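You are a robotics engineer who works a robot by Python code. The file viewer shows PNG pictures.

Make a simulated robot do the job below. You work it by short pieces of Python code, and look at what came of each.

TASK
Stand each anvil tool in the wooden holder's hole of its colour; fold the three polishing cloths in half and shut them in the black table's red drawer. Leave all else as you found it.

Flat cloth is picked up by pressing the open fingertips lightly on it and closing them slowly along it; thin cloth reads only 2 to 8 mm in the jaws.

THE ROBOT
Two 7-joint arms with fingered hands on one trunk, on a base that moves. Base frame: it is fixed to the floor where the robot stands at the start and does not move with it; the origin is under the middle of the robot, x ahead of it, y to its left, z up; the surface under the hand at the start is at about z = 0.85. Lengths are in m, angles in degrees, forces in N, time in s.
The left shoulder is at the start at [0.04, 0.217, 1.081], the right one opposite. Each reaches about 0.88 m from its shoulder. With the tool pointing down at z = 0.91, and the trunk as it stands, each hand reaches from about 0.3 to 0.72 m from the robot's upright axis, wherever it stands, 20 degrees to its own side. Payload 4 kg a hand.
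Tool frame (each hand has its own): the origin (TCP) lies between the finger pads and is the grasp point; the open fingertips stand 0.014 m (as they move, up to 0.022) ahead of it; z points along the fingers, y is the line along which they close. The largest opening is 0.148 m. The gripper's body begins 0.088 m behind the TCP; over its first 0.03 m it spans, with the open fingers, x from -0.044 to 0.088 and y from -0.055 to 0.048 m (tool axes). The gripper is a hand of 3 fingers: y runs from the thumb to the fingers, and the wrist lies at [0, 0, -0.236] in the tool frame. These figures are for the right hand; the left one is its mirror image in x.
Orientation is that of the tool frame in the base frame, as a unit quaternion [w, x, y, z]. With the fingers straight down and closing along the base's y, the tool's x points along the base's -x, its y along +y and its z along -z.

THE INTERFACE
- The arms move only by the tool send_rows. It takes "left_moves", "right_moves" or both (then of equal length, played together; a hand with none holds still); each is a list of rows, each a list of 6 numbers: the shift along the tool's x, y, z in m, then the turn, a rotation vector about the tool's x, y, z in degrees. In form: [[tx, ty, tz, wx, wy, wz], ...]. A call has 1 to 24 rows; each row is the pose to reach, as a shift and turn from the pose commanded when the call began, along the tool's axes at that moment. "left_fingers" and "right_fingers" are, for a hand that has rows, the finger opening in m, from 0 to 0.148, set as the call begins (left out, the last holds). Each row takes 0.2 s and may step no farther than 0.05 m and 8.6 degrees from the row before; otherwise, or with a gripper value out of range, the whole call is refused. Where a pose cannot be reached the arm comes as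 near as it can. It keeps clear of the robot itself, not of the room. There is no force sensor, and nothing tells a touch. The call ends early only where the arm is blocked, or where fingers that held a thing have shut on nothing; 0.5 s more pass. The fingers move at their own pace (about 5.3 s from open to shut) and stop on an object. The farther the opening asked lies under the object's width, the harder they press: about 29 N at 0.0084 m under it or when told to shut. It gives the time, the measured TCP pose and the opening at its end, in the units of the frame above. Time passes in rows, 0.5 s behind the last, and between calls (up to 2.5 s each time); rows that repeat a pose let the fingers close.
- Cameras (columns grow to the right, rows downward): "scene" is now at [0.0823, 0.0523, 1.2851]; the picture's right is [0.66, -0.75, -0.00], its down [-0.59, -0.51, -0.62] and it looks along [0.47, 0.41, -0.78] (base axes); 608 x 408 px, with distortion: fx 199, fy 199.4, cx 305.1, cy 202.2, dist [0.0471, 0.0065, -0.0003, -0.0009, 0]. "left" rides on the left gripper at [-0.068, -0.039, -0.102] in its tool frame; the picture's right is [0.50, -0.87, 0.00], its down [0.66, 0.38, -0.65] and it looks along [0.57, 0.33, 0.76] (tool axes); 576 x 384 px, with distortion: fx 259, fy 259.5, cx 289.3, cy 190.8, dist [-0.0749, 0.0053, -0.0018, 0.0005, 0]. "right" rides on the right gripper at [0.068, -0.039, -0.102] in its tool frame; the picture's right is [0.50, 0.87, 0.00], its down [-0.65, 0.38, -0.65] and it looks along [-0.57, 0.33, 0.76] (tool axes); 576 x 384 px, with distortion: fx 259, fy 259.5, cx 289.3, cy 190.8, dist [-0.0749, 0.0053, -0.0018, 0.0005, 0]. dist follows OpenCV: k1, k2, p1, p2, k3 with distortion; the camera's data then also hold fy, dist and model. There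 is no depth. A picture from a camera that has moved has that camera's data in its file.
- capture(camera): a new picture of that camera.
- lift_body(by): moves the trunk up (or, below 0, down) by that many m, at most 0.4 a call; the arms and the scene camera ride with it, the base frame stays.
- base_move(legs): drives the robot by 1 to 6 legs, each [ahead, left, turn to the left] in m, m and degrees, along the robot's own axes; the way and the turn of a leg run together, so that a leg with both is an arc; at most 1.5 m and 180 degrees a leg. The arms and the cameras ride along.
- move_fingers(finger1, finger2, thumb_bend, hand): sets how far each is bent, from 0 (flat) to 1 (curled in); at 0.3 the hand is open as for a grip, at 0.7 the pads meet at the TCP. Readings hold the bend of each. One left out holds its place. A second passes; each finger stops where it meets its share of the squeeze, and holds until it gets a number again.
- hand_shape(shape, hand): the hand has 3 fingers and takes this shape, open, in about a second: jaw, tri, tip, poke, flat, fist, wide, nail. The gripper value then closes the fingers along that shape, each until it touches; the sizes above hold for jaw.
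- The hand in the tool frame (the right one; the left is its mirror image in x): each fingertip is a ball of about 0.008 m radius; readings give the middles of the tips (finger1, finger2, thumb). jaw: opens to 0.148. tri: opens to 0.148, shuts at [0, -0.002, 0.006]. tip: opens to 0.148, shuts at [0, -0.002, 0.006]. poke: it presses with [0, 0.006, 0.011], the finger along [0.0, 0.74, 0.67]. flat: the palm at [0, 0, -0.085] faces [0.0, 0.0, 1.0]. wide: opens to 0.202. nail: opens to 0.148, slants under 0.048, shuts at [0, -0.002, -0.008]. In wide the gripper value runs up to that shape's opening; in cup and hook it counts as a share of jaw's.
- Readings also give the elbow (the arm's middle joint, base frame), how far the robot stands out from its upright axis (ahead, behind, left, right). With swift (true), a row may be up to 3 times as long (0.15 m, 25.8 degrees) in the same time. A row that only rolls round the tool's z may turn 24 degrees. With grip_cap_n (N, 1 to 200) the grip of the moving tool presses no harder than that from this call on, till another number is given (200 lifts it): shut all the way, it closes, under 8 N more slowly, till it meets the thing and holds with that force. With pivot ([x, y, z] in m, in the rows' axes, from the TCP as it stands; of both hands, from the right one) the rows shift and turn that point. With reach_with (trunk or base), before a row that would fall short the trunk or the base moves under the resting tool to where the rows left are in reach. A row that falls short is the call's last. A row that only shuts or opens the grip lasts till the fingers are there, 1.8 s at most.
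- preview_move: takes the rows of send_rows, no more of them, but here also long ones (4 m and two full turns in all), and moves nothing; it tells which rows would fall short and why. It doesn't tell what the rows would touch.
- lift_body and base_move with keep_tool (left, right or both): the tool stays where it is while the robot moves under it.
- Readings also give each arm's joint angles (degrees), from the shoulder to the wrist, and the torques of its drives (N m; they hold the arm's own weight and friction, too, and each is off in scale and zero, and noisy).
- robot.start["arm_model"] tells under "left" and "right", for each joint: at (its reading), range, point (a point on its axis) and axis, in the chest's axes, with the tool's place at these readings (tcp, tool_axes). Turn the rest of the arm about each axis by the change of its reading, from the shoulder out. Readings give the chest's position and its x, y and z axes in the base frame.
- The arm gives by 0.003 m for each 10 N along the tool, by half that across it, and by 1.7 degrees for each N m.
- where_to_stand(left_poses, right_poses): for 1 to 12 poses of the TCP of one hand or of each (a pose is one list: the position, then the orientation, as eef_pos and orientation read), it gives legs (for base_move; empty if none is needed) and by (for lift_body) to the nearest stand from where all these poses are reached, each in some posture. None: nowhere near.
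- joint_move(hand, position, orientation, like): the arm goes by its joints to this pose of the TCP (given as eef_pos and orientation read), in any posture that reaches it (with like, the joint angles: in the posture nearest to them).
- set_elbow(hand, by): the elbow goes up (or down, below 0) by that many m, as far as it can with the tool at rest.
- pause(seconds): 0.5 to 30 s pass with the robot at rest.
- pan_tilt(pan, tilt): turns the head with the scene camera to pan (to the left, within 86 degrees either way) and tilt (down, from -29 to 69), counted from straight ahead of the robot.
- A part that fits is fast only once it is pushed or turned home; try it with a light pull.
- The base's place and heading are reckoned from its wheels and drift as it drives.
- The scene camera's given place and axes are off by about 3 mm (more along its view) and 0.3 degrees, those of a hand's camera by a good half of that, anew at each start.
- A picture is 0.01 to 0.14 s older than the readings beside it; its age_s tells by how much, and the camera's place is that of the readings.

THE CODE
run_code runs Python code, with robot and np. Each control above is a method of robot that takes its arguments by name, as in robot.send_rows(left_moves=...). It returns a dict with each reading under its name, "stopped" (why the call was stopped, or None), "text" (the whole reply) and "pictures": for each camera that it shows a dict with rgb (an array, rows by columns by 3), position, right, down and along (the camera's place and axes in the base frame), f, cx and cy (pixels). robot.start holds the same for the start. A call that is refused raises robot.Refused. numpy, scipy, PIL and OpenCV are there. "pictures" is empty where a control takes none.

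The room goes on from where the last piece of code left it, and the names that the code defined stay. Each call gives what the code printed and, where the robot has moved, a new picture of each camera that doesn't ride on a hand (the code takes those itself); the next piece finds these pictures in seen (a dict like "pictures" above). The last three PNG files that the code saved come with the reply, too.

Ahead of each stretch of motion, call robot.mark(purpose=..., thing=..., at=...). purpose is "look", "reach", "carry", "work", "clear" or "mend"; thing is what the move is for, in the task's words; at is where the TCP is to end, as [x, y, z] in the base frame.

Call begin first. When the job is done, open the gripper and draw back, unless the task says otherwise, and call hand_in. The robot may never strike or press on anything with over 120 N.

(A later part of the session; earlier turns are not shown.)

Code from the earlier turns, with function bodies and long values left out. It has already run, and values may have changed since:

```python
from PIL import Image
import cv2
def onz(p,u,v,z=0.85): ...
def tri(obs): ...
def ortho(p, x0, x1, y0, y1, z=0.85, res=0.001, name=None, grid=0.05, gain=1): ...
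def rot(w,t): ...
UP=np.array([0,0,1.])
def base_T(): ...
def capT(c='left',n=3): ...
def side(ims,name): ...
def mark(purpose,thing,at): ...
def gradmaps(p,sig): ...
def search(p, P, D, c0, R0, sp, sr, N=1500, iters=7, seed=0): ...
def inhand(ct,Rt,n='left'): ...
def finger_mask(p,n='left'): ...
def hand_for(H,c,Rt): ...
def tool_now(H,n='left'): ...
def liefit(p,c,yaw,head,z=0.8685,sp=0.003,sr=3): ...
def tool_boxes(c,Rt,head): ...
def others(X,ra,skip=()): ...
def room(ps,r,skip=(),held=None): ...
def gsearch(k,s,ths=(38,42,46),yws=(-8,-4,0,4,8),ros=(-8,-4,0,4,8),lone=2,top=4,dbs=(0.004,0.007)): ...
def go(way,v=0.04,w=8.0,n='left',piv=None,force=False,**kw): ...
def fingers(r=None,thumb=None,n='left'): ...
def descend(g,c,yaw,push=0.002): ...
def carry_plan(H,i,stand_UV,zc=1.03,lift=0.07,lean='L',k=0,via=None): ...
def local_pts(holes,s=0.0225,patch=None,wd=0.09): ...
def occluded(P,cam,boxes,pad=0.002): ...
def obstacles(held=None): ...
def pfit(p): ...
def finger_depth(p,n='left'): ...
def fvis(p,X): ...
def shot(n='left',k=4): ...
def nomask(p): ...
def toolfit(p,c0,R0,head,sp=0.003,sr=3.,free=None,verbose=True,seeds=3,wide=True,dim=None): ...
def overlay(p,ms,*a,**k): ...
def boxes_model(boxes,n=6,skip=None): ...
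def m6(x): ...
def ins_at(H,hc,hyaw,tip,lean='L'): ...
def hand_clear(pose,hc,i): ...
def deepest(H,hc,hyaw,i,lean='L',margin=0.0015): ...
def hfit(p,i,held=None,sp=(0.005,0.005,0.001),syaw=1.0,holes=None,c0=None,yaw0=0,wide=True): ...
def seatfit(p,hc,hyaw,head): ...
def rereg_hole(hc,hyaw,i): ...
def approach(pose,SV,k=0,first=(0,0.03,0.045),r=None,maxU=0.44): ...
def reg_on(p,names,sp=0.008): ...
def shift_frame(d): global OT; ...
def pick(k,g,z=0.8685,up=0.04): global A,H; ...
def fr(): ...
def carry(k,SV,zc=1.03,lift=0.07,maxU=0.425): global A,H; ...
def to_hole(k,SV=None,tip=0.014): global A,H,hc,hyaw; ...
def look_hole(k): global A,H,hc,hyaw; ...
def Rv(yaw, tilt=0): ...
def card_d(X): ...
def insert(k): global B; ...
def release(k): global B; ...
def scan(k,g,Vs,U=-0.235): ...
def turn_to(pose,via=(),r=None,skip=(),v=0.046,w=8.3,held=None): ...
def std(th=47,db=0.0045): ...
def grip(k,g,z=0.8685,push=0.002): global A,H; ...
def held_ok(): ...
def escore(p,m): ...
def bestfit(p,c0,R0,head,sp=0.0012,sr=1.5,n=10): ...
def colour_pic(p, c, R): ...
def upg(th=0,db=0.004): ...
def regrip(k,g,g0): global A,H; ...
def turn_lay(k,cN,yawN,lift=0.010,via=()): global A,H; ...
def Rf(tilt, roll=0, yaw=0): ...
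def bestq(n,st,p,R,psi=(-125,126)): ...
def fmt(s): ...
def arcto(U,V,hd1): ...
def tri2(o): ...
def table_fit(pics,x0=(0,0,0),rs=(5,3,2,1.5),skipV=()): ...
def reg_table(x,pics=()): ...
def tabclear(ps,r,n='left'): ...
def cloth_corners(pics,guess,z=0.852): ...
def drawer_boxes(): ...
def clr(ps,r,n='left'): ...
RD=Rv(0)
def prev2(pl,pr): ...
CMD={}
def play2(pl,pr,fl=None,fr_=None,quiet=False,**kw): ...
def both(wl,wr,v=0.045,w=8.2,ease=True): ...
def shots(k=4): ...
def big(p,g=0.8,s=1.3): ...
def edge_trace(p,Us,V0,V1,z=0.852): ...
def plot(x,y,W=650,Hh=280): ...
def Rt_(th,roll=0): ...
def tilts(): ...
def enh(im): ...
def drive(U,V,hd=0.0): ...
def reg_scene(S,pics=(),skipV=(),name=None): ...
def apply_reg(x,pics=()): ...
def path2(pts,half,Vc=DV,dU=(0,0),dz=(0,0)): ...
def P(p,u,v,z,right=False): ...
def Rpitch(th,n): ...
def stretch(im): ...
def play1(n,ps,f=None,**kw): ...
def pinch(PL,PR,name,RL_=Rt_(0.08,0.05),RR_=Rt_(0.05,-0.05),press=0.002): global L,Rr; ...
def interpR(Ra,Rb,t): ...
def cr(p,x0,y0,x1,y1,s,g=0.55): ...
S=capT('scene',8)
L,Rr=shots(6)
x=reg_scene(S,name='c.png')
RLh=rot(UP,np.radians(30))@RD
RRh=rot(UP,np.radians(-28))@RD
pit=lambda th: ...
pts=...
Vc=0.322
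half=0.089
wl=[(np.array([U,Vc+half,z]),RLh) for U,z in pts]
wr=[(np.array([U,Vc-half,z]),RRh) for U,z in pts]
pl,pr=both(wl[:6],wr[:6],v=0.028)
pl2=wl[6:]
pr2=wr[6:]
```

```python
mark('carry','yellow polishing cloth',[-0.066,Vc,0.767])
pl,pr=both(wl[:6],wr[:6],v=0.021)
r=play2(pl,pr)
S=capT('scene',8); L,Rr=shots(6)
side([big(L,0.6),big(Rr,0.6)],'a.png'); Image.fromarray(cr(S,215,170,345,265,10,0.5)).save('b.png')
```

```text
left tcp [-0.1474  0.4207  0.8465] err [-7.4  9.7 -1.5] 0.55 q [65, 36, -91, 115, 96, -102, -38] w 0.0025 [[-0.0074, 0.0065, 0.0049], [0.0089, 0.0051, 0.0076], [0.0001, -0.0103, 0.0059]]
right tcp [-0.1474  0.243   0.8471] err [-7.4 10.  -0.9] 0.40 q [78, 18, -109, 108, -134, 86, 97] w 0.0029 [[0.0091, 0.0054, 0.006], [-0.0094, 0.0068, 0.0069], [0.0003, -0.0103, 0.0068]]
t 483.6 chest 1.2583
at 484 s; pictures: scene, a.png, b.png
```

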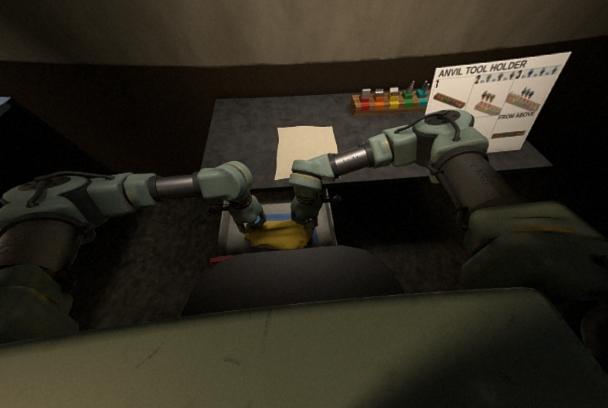

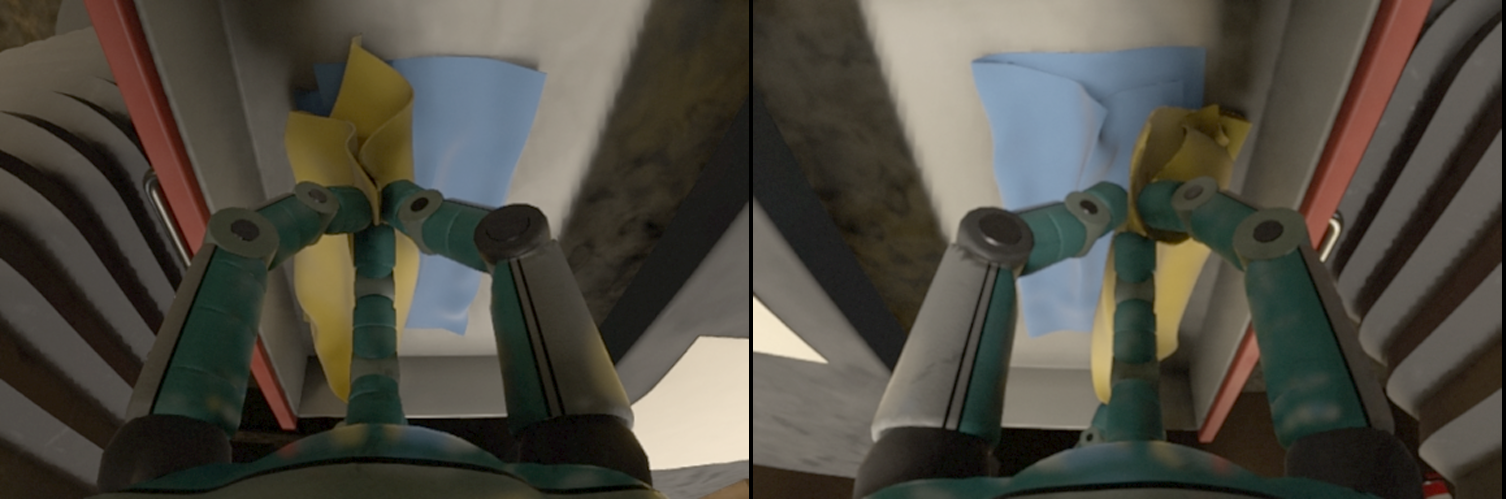

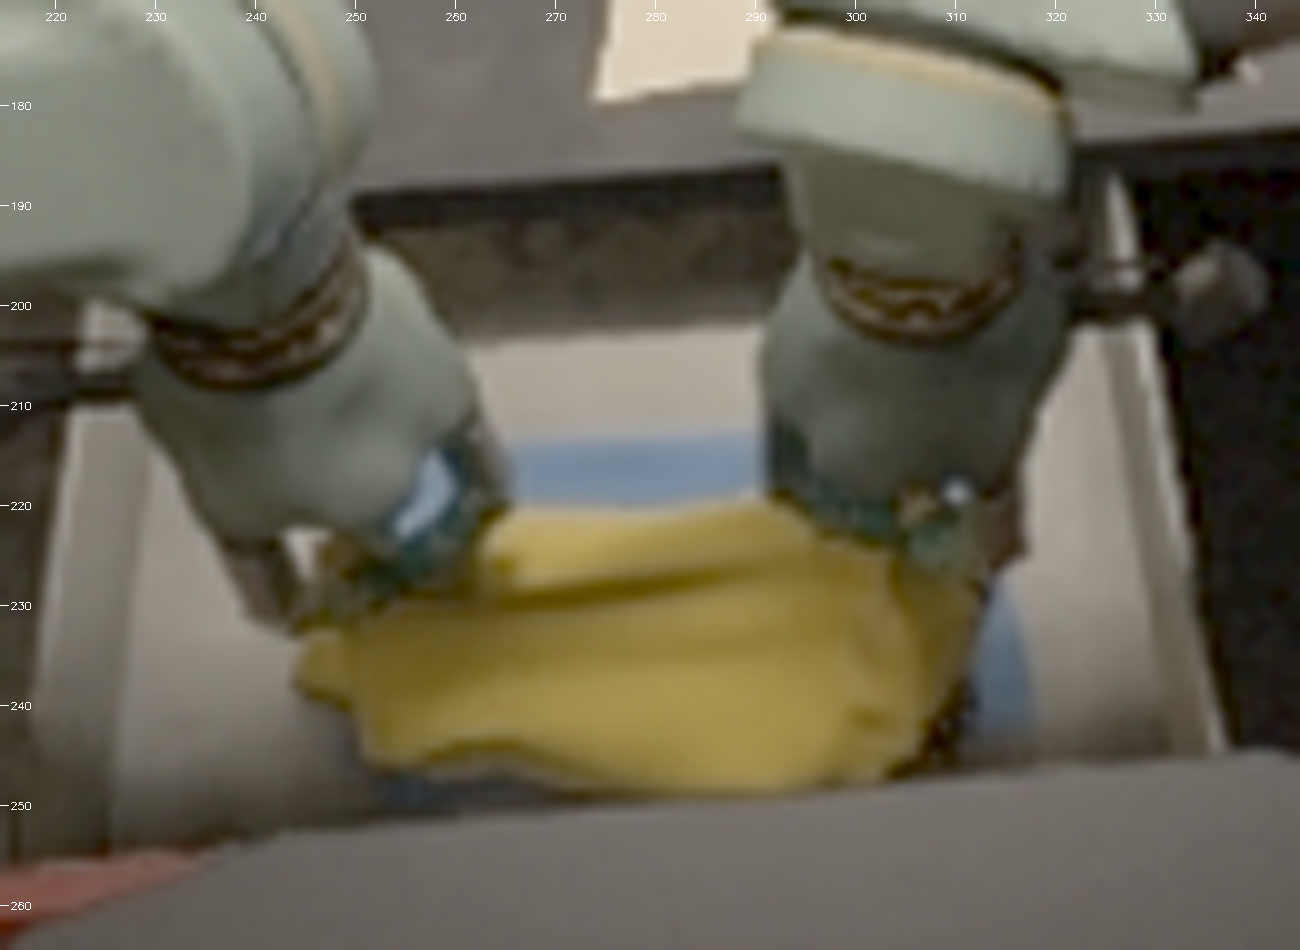

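```python
print(base_T())
for n in('left','right'):
    CMD[n]=(CMD[n][0]+[-0.0072,0.0092,0],CMD[n][1])
L,Rr=shots(10)
side([cr(L,200,15,340,200,5,0.45),cr(Rr,275,55,400,200,5,0.5)],'a.png')
```

```text
(np.float64(-0.5415929932594019), np.float64(0.2766240371772772), np.float64(0.007640129572935805))
at 484 s; pictures: a.png
```

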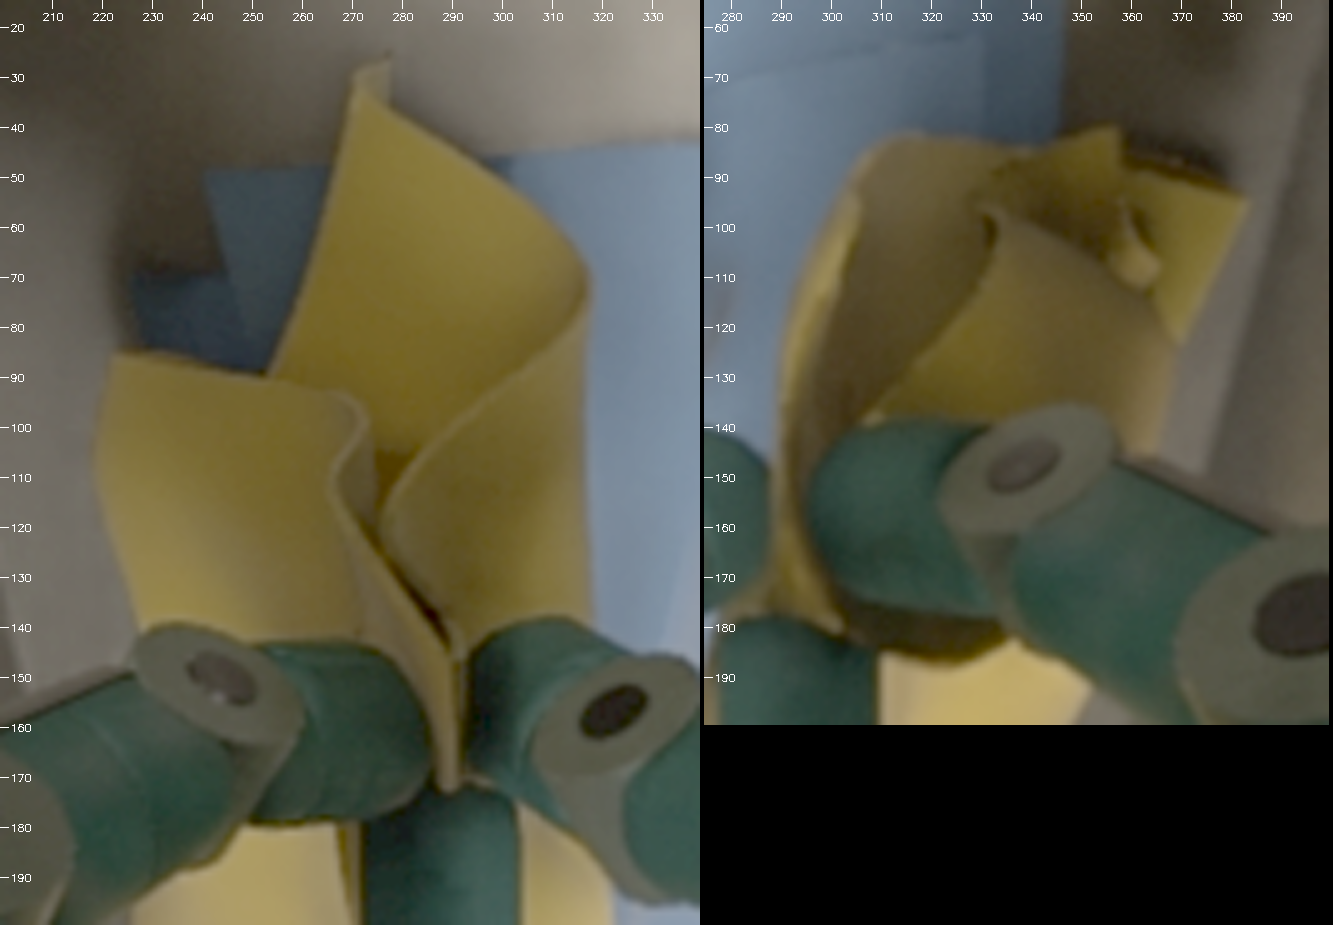

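```python
for nm,p,u,v in(('farL',L,277,25),('farL bend',L,272,33),('farL foot',L,317,70),('nearL',L,222,85),('nearL foot',L,270,94),('blueTopL',L,240.5,48.5),('blueBotL',L,226,69),('farR',Rr,384,95),('farR foot',Rr,312,82),('nearR',Rr,357,80)):
    print(nm,[onz(p,u,v,z).round(3)[:2].tolist() for z in(0.741,0.755,0.77)])
print(tri([(L,272,33),(S,244,237)]),tri([(L,222,85),(S,252,246)]))
```

```text
farL [[-0.155, 0.47], [-0.155, 0.472], [-0.154, 0.474]]
farL bend [[-0.159, 0.465], [-0.158, 0.467], [-0.157, 0.469]]
farL foot [[-0.125, 0.439], [-0.127, 0.443], [-0.128, 0.447]]
nearL [[-0.201, 0.428], [-0.197, 0.433], [-0.193, 0.438]]
nearL foot [[-0.163, 0.421], [-0.161, 0.426], [-0.16, 0.431]]
blueTopL [[-0.183, 0.455], [-0.18, 0.458], [-0.177, 0.461]]
blueBotL [[-0.195, 0.441], [-0.192, 0.444], [-0.189, 0.449]]
farR [[-0.226, 0.238], [-0.221, 0.233], [-0.215, 0.228]]
farR foot [[-0.166, 0.231], [-0.165, 0.226], [-0.163, 0.222]]
nearR [[-0.202, 0.227], [-0.198, 0.223], [-0.194, 0.219]]
(array([-0.15755222,  0.47152934,  0.77688437]), [0.0014, 0.0014]) (array([-0.19282284,  0.44126669,  0.77515679]), [0.0019, 0.0019])
at 484 s; pictures: none, as the robot has not moved
```

```python
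Vc=0.331
pts=[(-0.112,0.828),(-0.085,0.80),(-0.066,0.775),(-0.063,0.767)]
wl=[(np.array([U,Vc+half,z]),RLh) for U,z in pts]; wr=[(np.array([U,Vc-half,z]),RRh) for U,z in pts]
pl,pr=both(wl,wr,v=0.018); print(len(pl),clr(pl,0.008,'left'),clr(pr,0.008,'right'))
r=play2(pl,pr)
S=capT('scene',8); L,Rr=shots(6)
side([big(L,0.6),big(Rr,0.6)],'a.png'); Image.fromarray(cr(S,215,170,345,265,10,0.5)).save('b.png')
```

```text
8 {'panel': 71, 'wallL': 64, 'wallR': 222, 'floor': 15, 'table': 19, 'card': 588} {'panel': 71, 'wallL': 254, 'wallR': 51, 'floor': 15, 'table': 18, 'card': 373}
left tcp [-0.0635  0.4197  0.7658] err [-0.5 -0.3 -1.2] 0.55 q [57, 28, -86, 87, 89, -93, -62] w 0.0025 [[-0.0062, 0.0053, 0.0054], [0.0089, 0.0051, 0.0076], [-0.0002, -0.0101, 0.0063]]
right tcp [-0.0631  0.2427  0.7667] err [-0.1  0.7 -0.3] 0.40 q [71, 13, -108, 80, -128, 77, 79] w 0.0029 [[0.0091, 0.0054, 0.006], [-0.0094, 0.0068, 0.0069], [0.0003, -0.0103, 0.0068]]
t 485.6 chest 1.2583
at 486 s; pictures: scene, a.png, b.png
```

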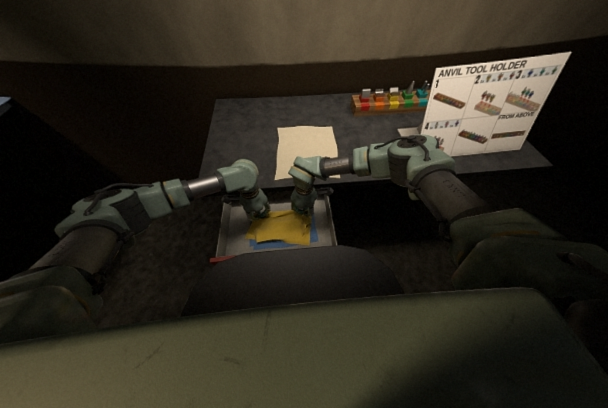

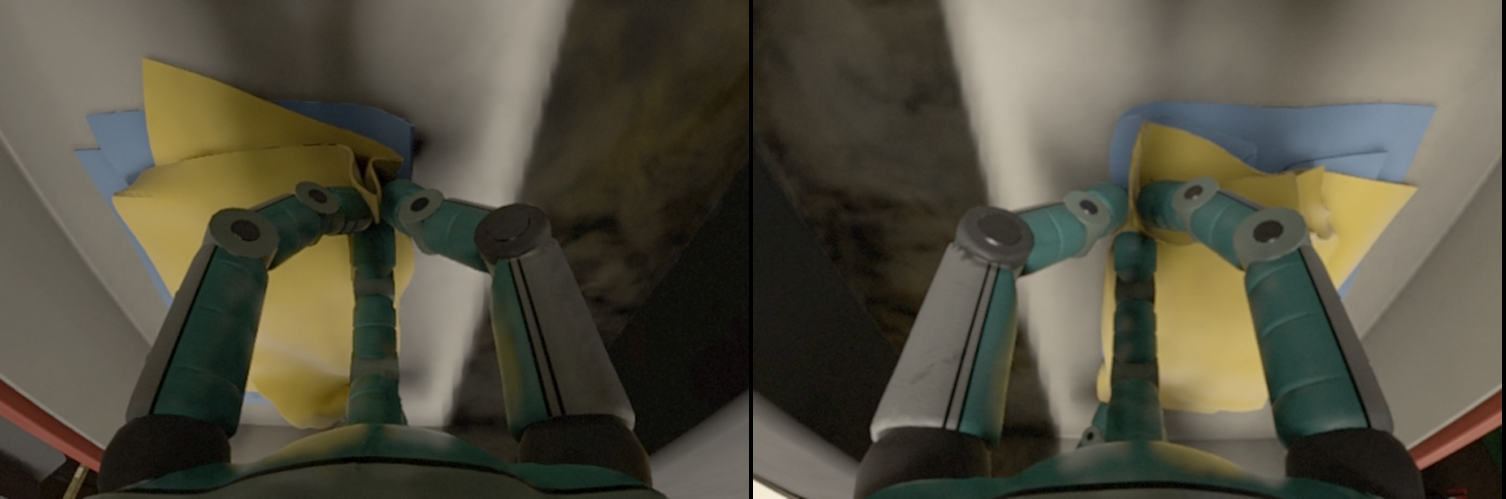

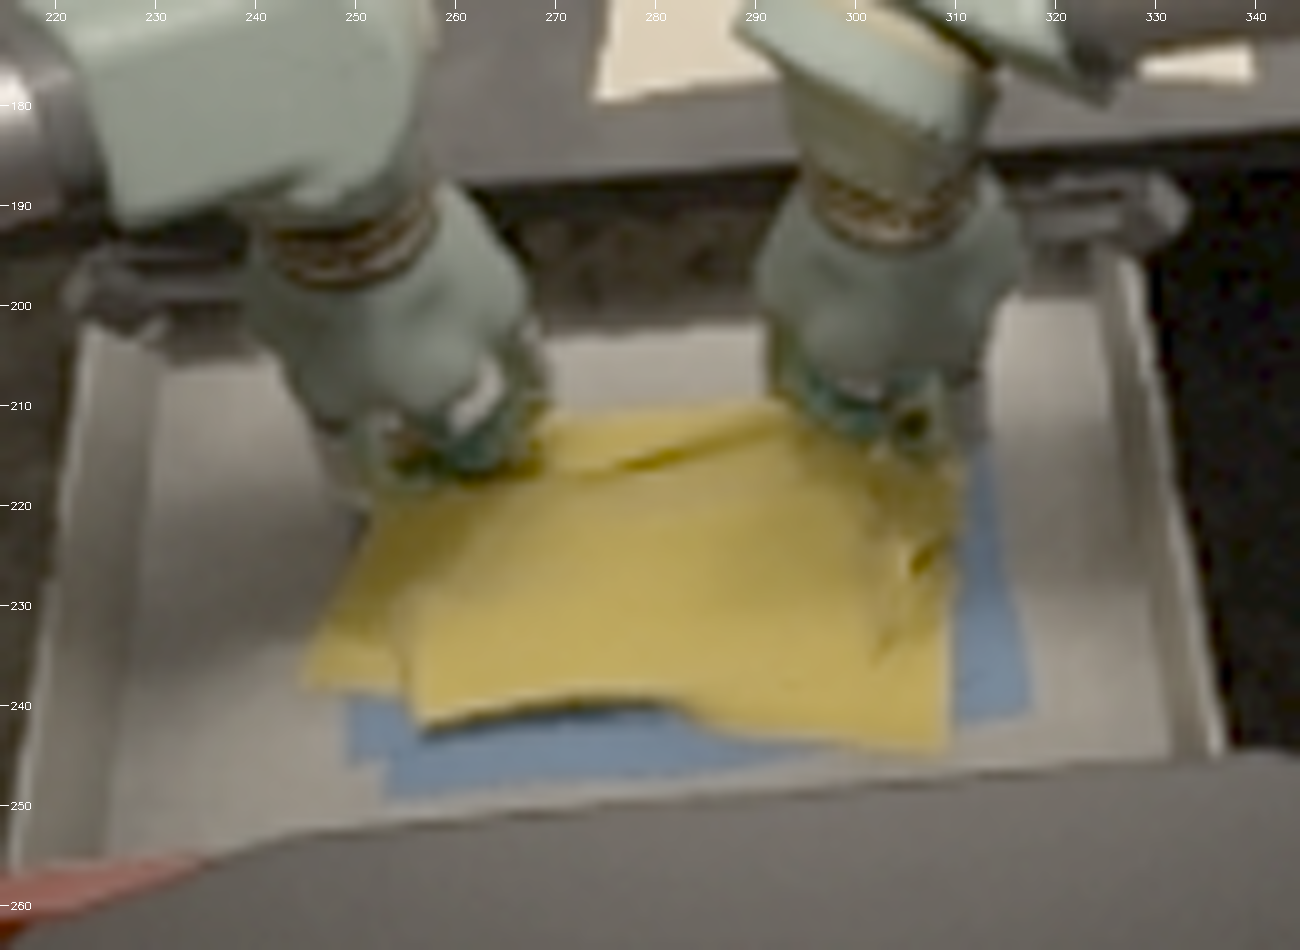

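```python
mark('clear','yellow polishing cloth',[-0.11,Vc,0.90])
zs=[(-0.063,0.767),(-0.063,0.767),(-0.063,0.767),(-0.064,0.768),(-0.065,0.770),(-0.066,0.774),(-0.067,0.781),(-0.068,0.792),(-0.07,0.808),(-0.075,0.83),(-0.085,0.855),(-0.095,0.875),(-0.10,0.885)]
pl=[(np.array([U,Vc+half,z]),RLh) for U,z in zs]; pr=[(np.array([U,Vc-half,z]),RRh) for U,z in zs]
print(clr(pl,0.03,'left'),clr(pr,0.03,'right'))
r=play2(pl,pr,fl=0.045,fr_=0.045)
S=capT('scene',8); L,Rr=shots(6)
side([big(L,0.6),big(Rr,0.6)],'a.png'); Image.fromarray(cr(S,215,170,345,265,10,0.5)).save('b.png')
```

```text
{'panel': 106, 'wallL': 64, 'wallR': 206, 'floor': 15, 'table': 8, 'card': 575} {'panel': 107, 'wallL': 238, 'wallR': 51, 'floor': 15, 'table': 7, 'card': 373}
left tcp [-0.1001  0.4203  0.883 ] err [-0.1  0.3 -2. ] 0.34 q [70, 34, -89, 108, 104, -104, -43] w 0.0454 [[-0.0269, 0.0148, 0.006], [0.0268, 0.0165, 0.0057], [0.0001, -0.0304, 0.0061]]
right tcp [-0.0986  0.2438  0.8846] err [ 1.4  1.8 -0.4] 0.40 q [84, 18, -107, 101, -126, 87, 88] w 0.0468 [[0.0271, 0.0159, 0.0045], [-0.0266, 0.0155, 0.0061], [0.0002, -0.0309, 0.0067]]
t 490.1 chest 1.2581
at 490 s; pictures: scene, a.png, b.png
```

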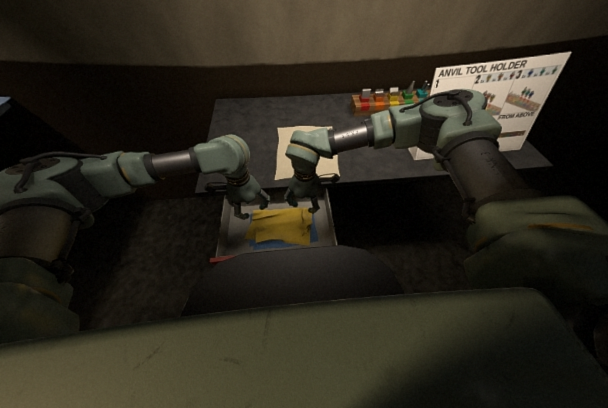

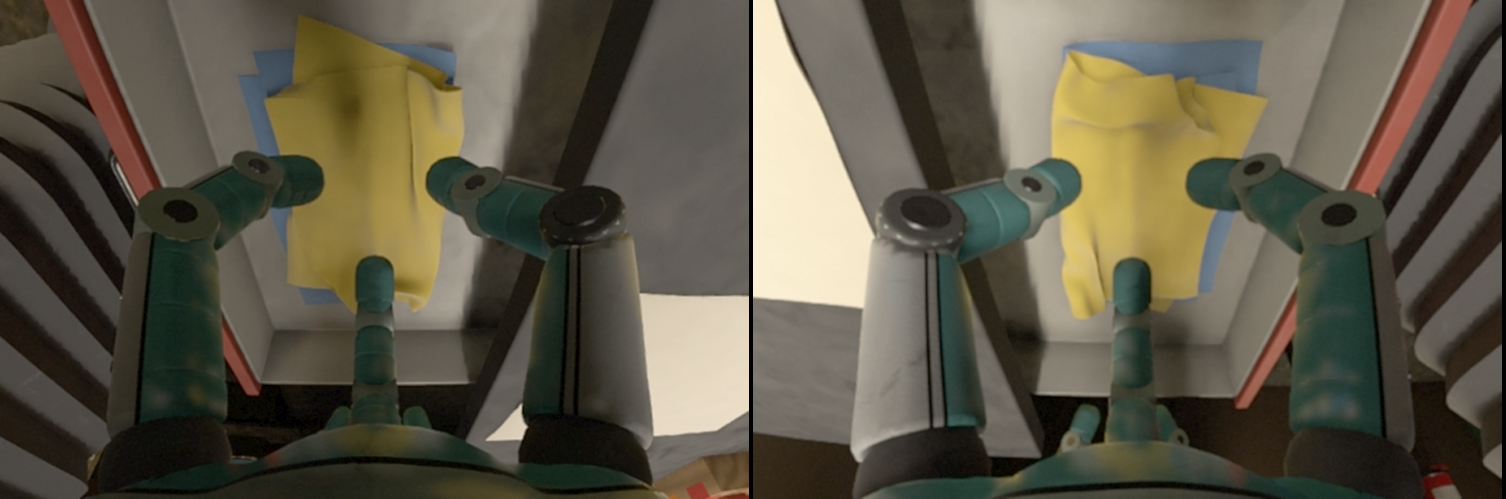

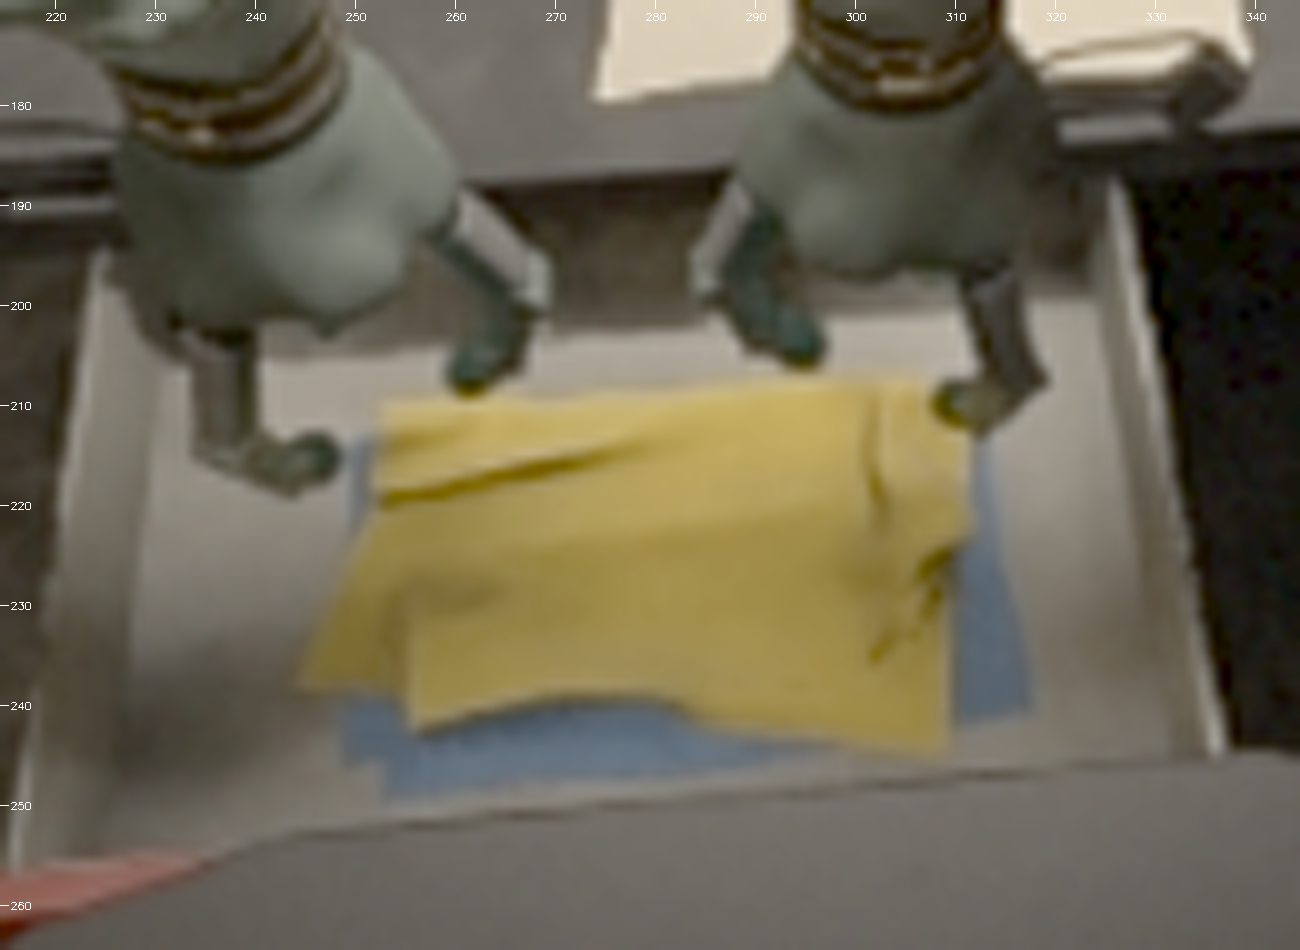

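```python
L,Rr=shots(12)
a=ortho(L,-0.23,-0.01,0.32,0.50,0.748,0.0003,grid=0.02,gain=1.8); b=ortho(Rr,-0.23,-0.01,0.17,0.35,0.748,0.0003,grid=0.02,gain=1.3)
side([a,b],'a.png')
def enh(im,s=25):
    g=im.astype(np.float32); m=cv2.GaussianBlur(g,(0,0),s); return np.clip(m+2.5*(g-m),0,255).astype(np.uint8)
side([enh(cr(L,190,0,370,140,4,0.5)),enh(cr(Rr,220,20,405,160,4,0.7))],'b.png')
```

```text
at 490 s; pictures: a.png, b.png
```

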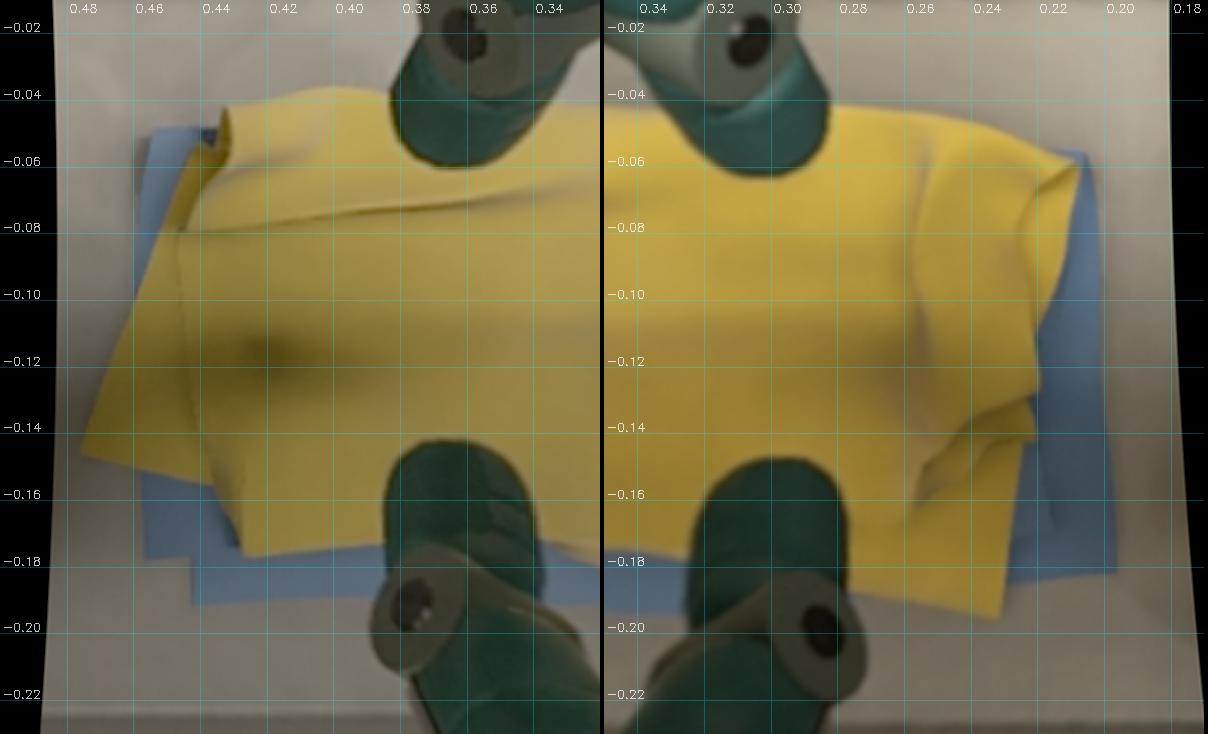

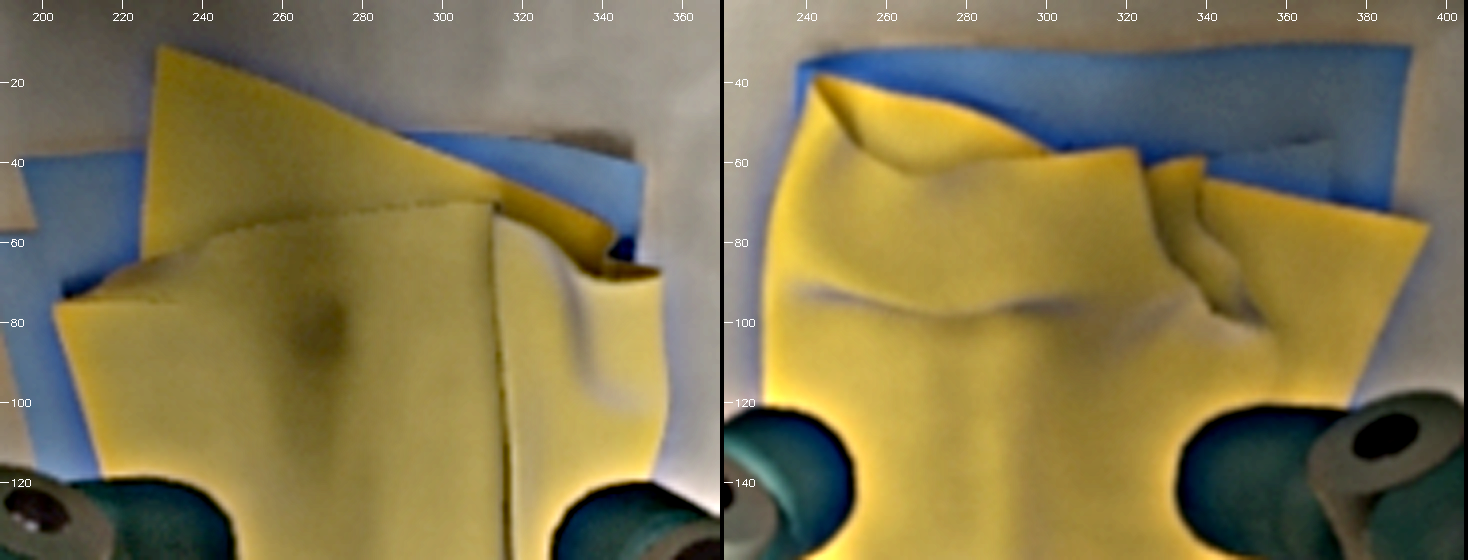

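```python
side([enh(cr(L,205,190,355,255,6,0.5))],'a.png'); side([enh(cr(Rr,225,190,375,255,6,0.7))],'b.png')
```

```text
at 490 s; pictures: a.png, b.png
```

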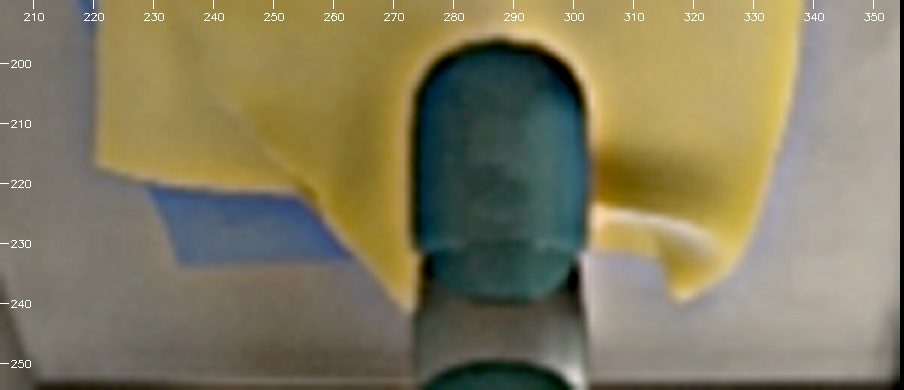

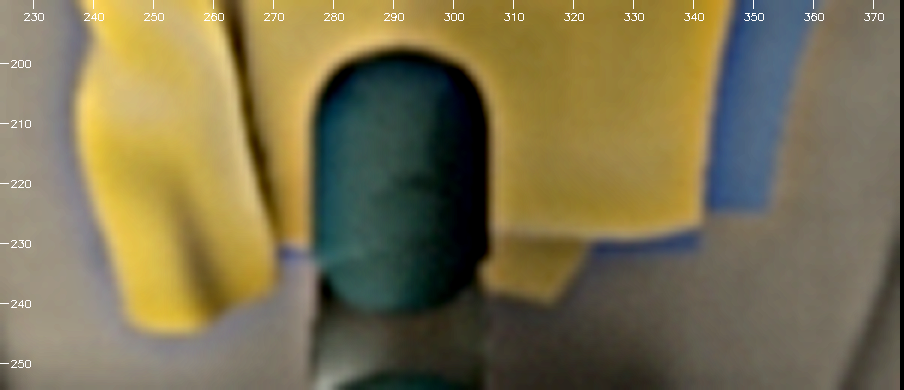

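```python
for nm,o in (('topL',[(L,203,76),(Rr,341.5,228)]),('botL',[(L,229.5,11),(Rr,316.5,240)]),('ridgeL back',[(L,355,67),(Rr,245.5,244)]),('ridgeL front',[(L,314,53),(Rr,270,238)]),
             ('ridgeR',[(Rr,242,39),(L,318.5,239.5)]),('botR',[(Rr,395,76),(L,220,217.5)]),('Z top',[(Rr,322,56.5),(L,273,242)]),('blue FR',[(Rr,391,31),(L,234,234)]),('blue topL',[(L,196,39),(Rr,341,231)]),('blue botL',[(L,184,58),(Rr,352.5,225)])):
    X,e=tri(o); print(nm,X.round(4),e)
```

```text
topL [-0.1762  0.4287  0.7551] [0.0018, 0.0018]
botL [-0.1488  0.4753  0.7395] [0.0014, 0.0014]
ridgeL back [-0.0493  0.441   0.777 ] [0.0005, 0.0005]
ridgeL front [-0.0803  0.4473  0.7608] [0.0008, 0.0008]
ridgeR [-0.0598  0.2066  0.7559] [0.0004, 0.0004]
botR [-0.1978  0.2342  0.7391] [0.0004, 0.0004]
Z top [-0.1235  0.215   0.7667] [0.0007, 0.0007]
blue FR [-0.1839  0.1974  0.7383] [0.0006, 0.0006]
blue topL [-0.1822  0.455   0.7377] [0.0023, 0.0023]
blue botL [-0.1962  0.44    0.7387] [0.0023, 0.0023]
at 490 s; pictures: none, as the robot has not moved
```

```python
mark('mend','yellow polishing cloth',[-0.165,0.42,0.76])
pl,pr=both([(np.array([-0.163,0.421,0.80]),RD)],[(np.array([-0.152,0.232,0.80]),RD)],v=0.025)
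print(len(pl),clr(pl,0.036,'left'),clr(pr,0.036,'right'),clr([(np.array([-0.168,0.42,0.758]),RD)],0.036,'left'),clr([(np.array([-0.185,0.225,0.758]),RD)],0.01,'right'),prev2(pl,pr))
L0,R0=L,Rr
r=play2(pl,pr,fl=0.056,fr_=0.05)
L,Rr=shots(10); side([big(L,0.5),big(Rr,0.6)],'a.png')
```

```text
6 {'panel': 34, 'wallL': 72, 'wallR': 215, 'floor': 48, 'table': 62, 'card': 588} {'panel': 45, 'wallL': 254, 'wallR': 32, 'floor': 48, 'table': 61, 'card': 398} {'panel': 24, 'wallL': 64, 'wallR': 211, 'floor': 6, 'table': 101, 'card': 628} {'panel': 15, 'wallL': 275, 'wallR': 31, 'floor': 6, 'table': 127, 'card': 406} every row is in reach
left tcp [-0.1635  0.4214  0.7986] err [-0.5  0.4 -1.4] 0.42 q [56, 35, -89, 113, 88, -101, -70] w 0.0558 [[-0.0321, 0.0176, 0.0065], [0.0312, 0.0181, 0.0065], [-0.0002, -0.0362, 0.0057]]
right tcp [-0.1511  0.234   0.7991] err [ 0.9  2.  -0.9] 0.23 q [77, 17, -116, 104, -133, 77, 73] w 0.0508 [[0.0293, 0.0171, 0.0047], [-0.0288, 0.0163, 0.0061], [-0.0002, -0.033, 0.006]]
t 491.7 chest 1.2589
at 492 s; pictures: scene, a.png
```

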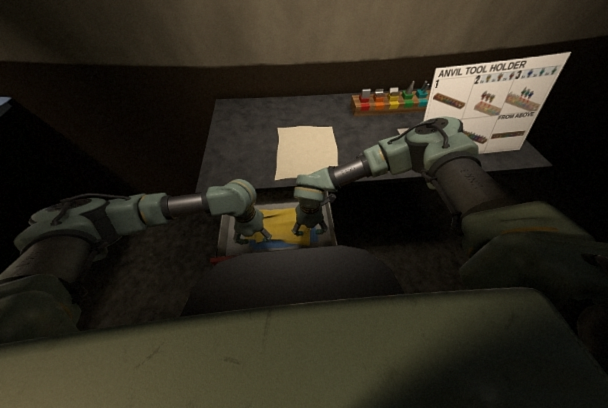

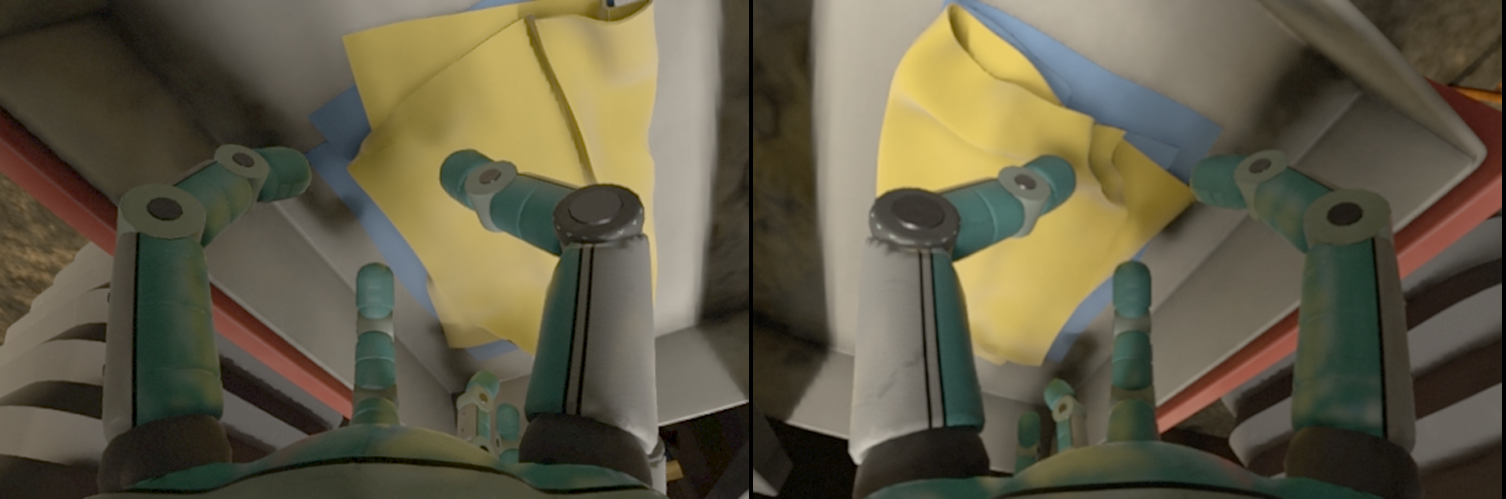

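```python
Image.fromarray(enh(cr(L,225,10,425,170,6,0.5))).save('a.png'); Image.fromarray(enh(cr(Rr,200,50,380,200,7,0.6))).save('b.png')
Image.fromarray(enh(cr(R0,290,35,410,135,8,0.7))).save('c.png')
```

```text
at 492 s; pictures: a.png, b.png, c.png
```

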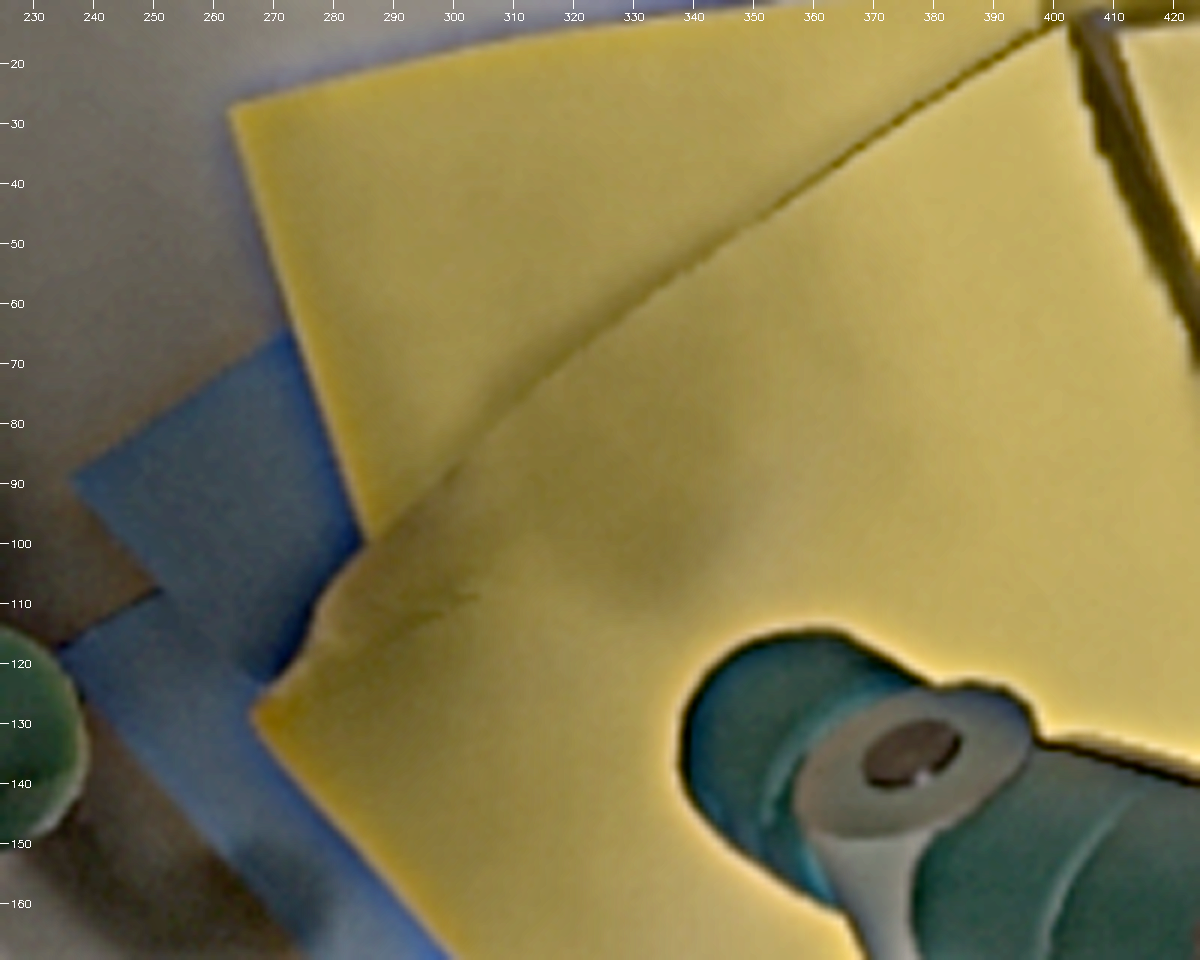

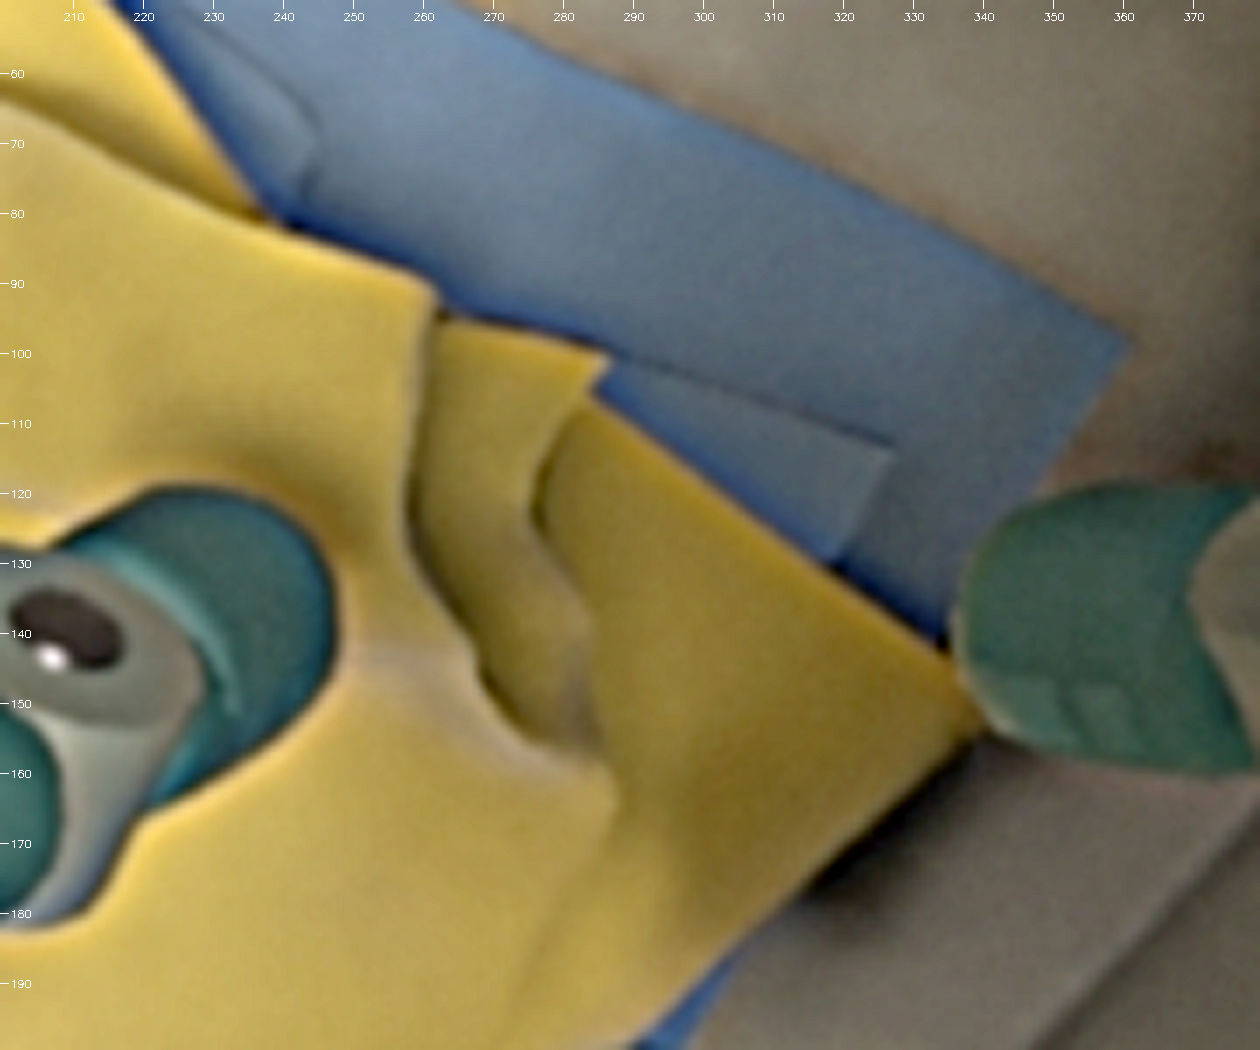

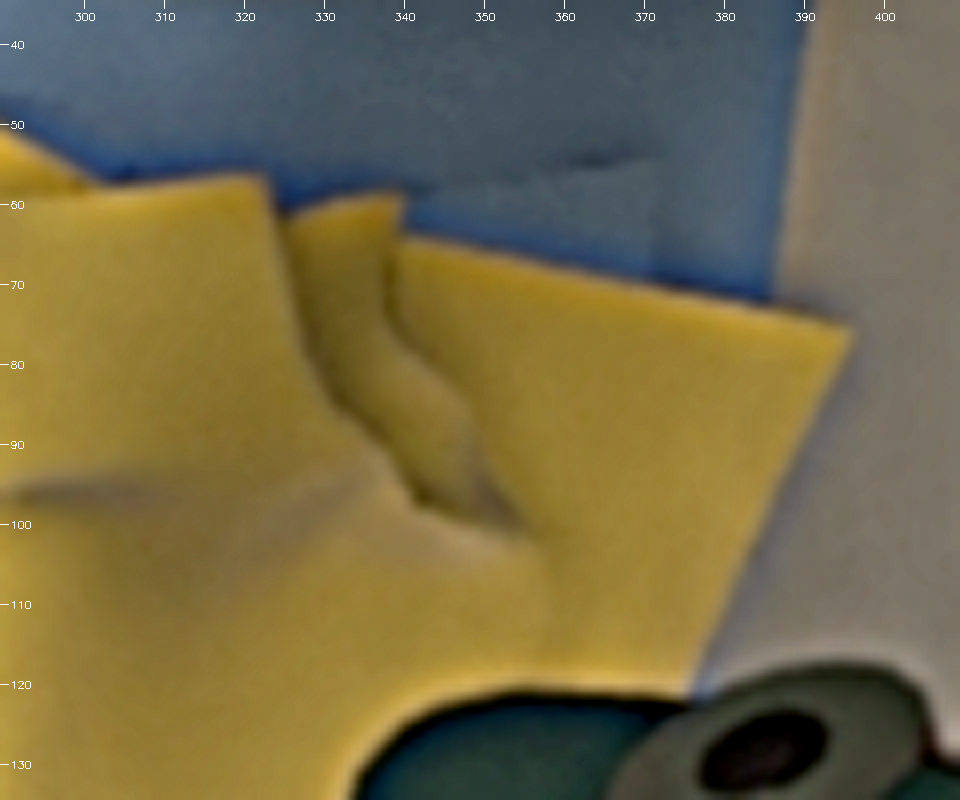

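```python
for nm,o in (('cornerR',[(R0,339.5,58.7),(Rr,286.5,100.5)]),('Ztop',[(R0,322.5,56.5),(Rr,261.5,91)]),('edge a',[(R0,338,74),(Rr,276,122)]),('edge b',[(R0,348,87),(Rr,283,140)]),('edge c',[(R0,356,102),(Rr,287,160)]),('crease a',[(R0,331,85),(Rr,259,130)]),('crease b',[(R0,341,97),(Rr,271,151)]),('botR',[(R0,396,76),(Rr,341,152)]),
    ('topL',[(L0,203,76),(L,266.5,128.5)]),('topL2',[(L0,215,70),(L,278,110)]),('botL',[(L0,229.5,11),(L,262.5,27)]),('pleat',[(L0,313,50),(L,402,13)]),('bluetopR',[(R0,371,54),(Rr,327.5,113)])):
    X,e=tri(o); print(nm,X.round(4),e)
```

```text
cornerR [-0.1432  0.2216  0.7417] [0.0, 0.0]
Ztop [-0.1246  0.2148  0.7671] [0.0001, 0.0001]
edge a [-0.1405  0.2295  0.7604] [0.0003, 0.0003]
edge b [-0.1532  0.2436  0.7495] [0.0001, 0.0001]
edge c [-0.1649  0.2591  0.7446] [0.0001, 0.0001]
crease a [-0.1346  0.2382  0.7626] [0.0006, 0.0006]
crease b [-0.147   0.2495  0.7592] [0.0008, 0.0008]
botR [-0.1958  0.233   0.7451] [0.001, 0.001]
topL [-0.1768  0.427   0.7486] [0.0004, 0.0004]
topL2 [-0.1711  0.425   0.7234] [0.0005, 0.0005]
botL [-0.1512  0.4742  0.7213] [0.0005, 0.0005]
pleat [-0.0782  0.4437  0.7338] [0.0001, 0.0001]
bluetopR [-0.1719  0.2168  0.7376] [0.0003, 0.0003]
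at 492 s; pictures: none, as the robot has not moved
```

```python
RLt=pit(-2.5)@RD   # fingers (front) lower than thumb
print((RLt@np.array([0.03,0.0175,0.006])).round(4),(RLt@np.array([0,-0.035,0.006])).round(4))
RR30=rot(UP,np.radians(-30))@RD
mark('mend','yellow polishing cloth',[-0.162,0.406,0.758])
wl=[(np.array([-0.169,0.407,0.782]),RLt),(np.array([-0.170,0.406,0.759]),RLt)]
wr=[(np.array([-0.124,0.222,0.79]),RR30),(np.array([-0.122,0.2215,0.764]),RR30)]
pl,pr=both(wl,wr,v=0.014); print(len(pl),clr(pl,0.036,'left'),clr(pr,0.033,'right'))
r=play2(pl,pr); tilts()
L,Rr=shots(8); side([big(L,0.5),big(Rr,0.6)],'a.png')
```

```text
[-0.0172 -0.03   -0.0068] [ 0.0352  0.     -0.0045]
7 {'panel': 20, 'wallL': 73, 'wallR': 197, 'floor': 7, 'table': 95, 'card': 616} {'panel': 46, 'wallL': 256, 'wallR': 34, 'floor': 12, 'table': 63, 'card': 382}
left tcp [-0.1705  0.4071  0.7574] err [-0.5  1.1 -1.6] 0.33 q [51, 33, -90, 110, 78, -97, -70] w 0.0558 [[-0.0321, 0.0176, 0.0065], [0.0312, 0.0181, 0.0065], [-0.0002, -0.0362, 0.0057]]
right tcp [-0.1212  0.223   0.7637] err [ 0.8  1.5 -0.3] 0.27 q [70, 18, -111, 95, -136, 78, 93] w 0.0508 [[0.0293, 0.0171, 0.0047], [-0.0288, 0.0163, 0.0061], [-0.0002, -0.033, 0.006]]
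t 494.4 chest 1.2578
left thumb-down -2.26 roll -0.21 z 0.7574 J1 tq 11.77 | right thumb-down 0.01 roll -0.26 z 0.7637 J1 tq 14.59 |
at 494 s; pictures: scene, a.png
```

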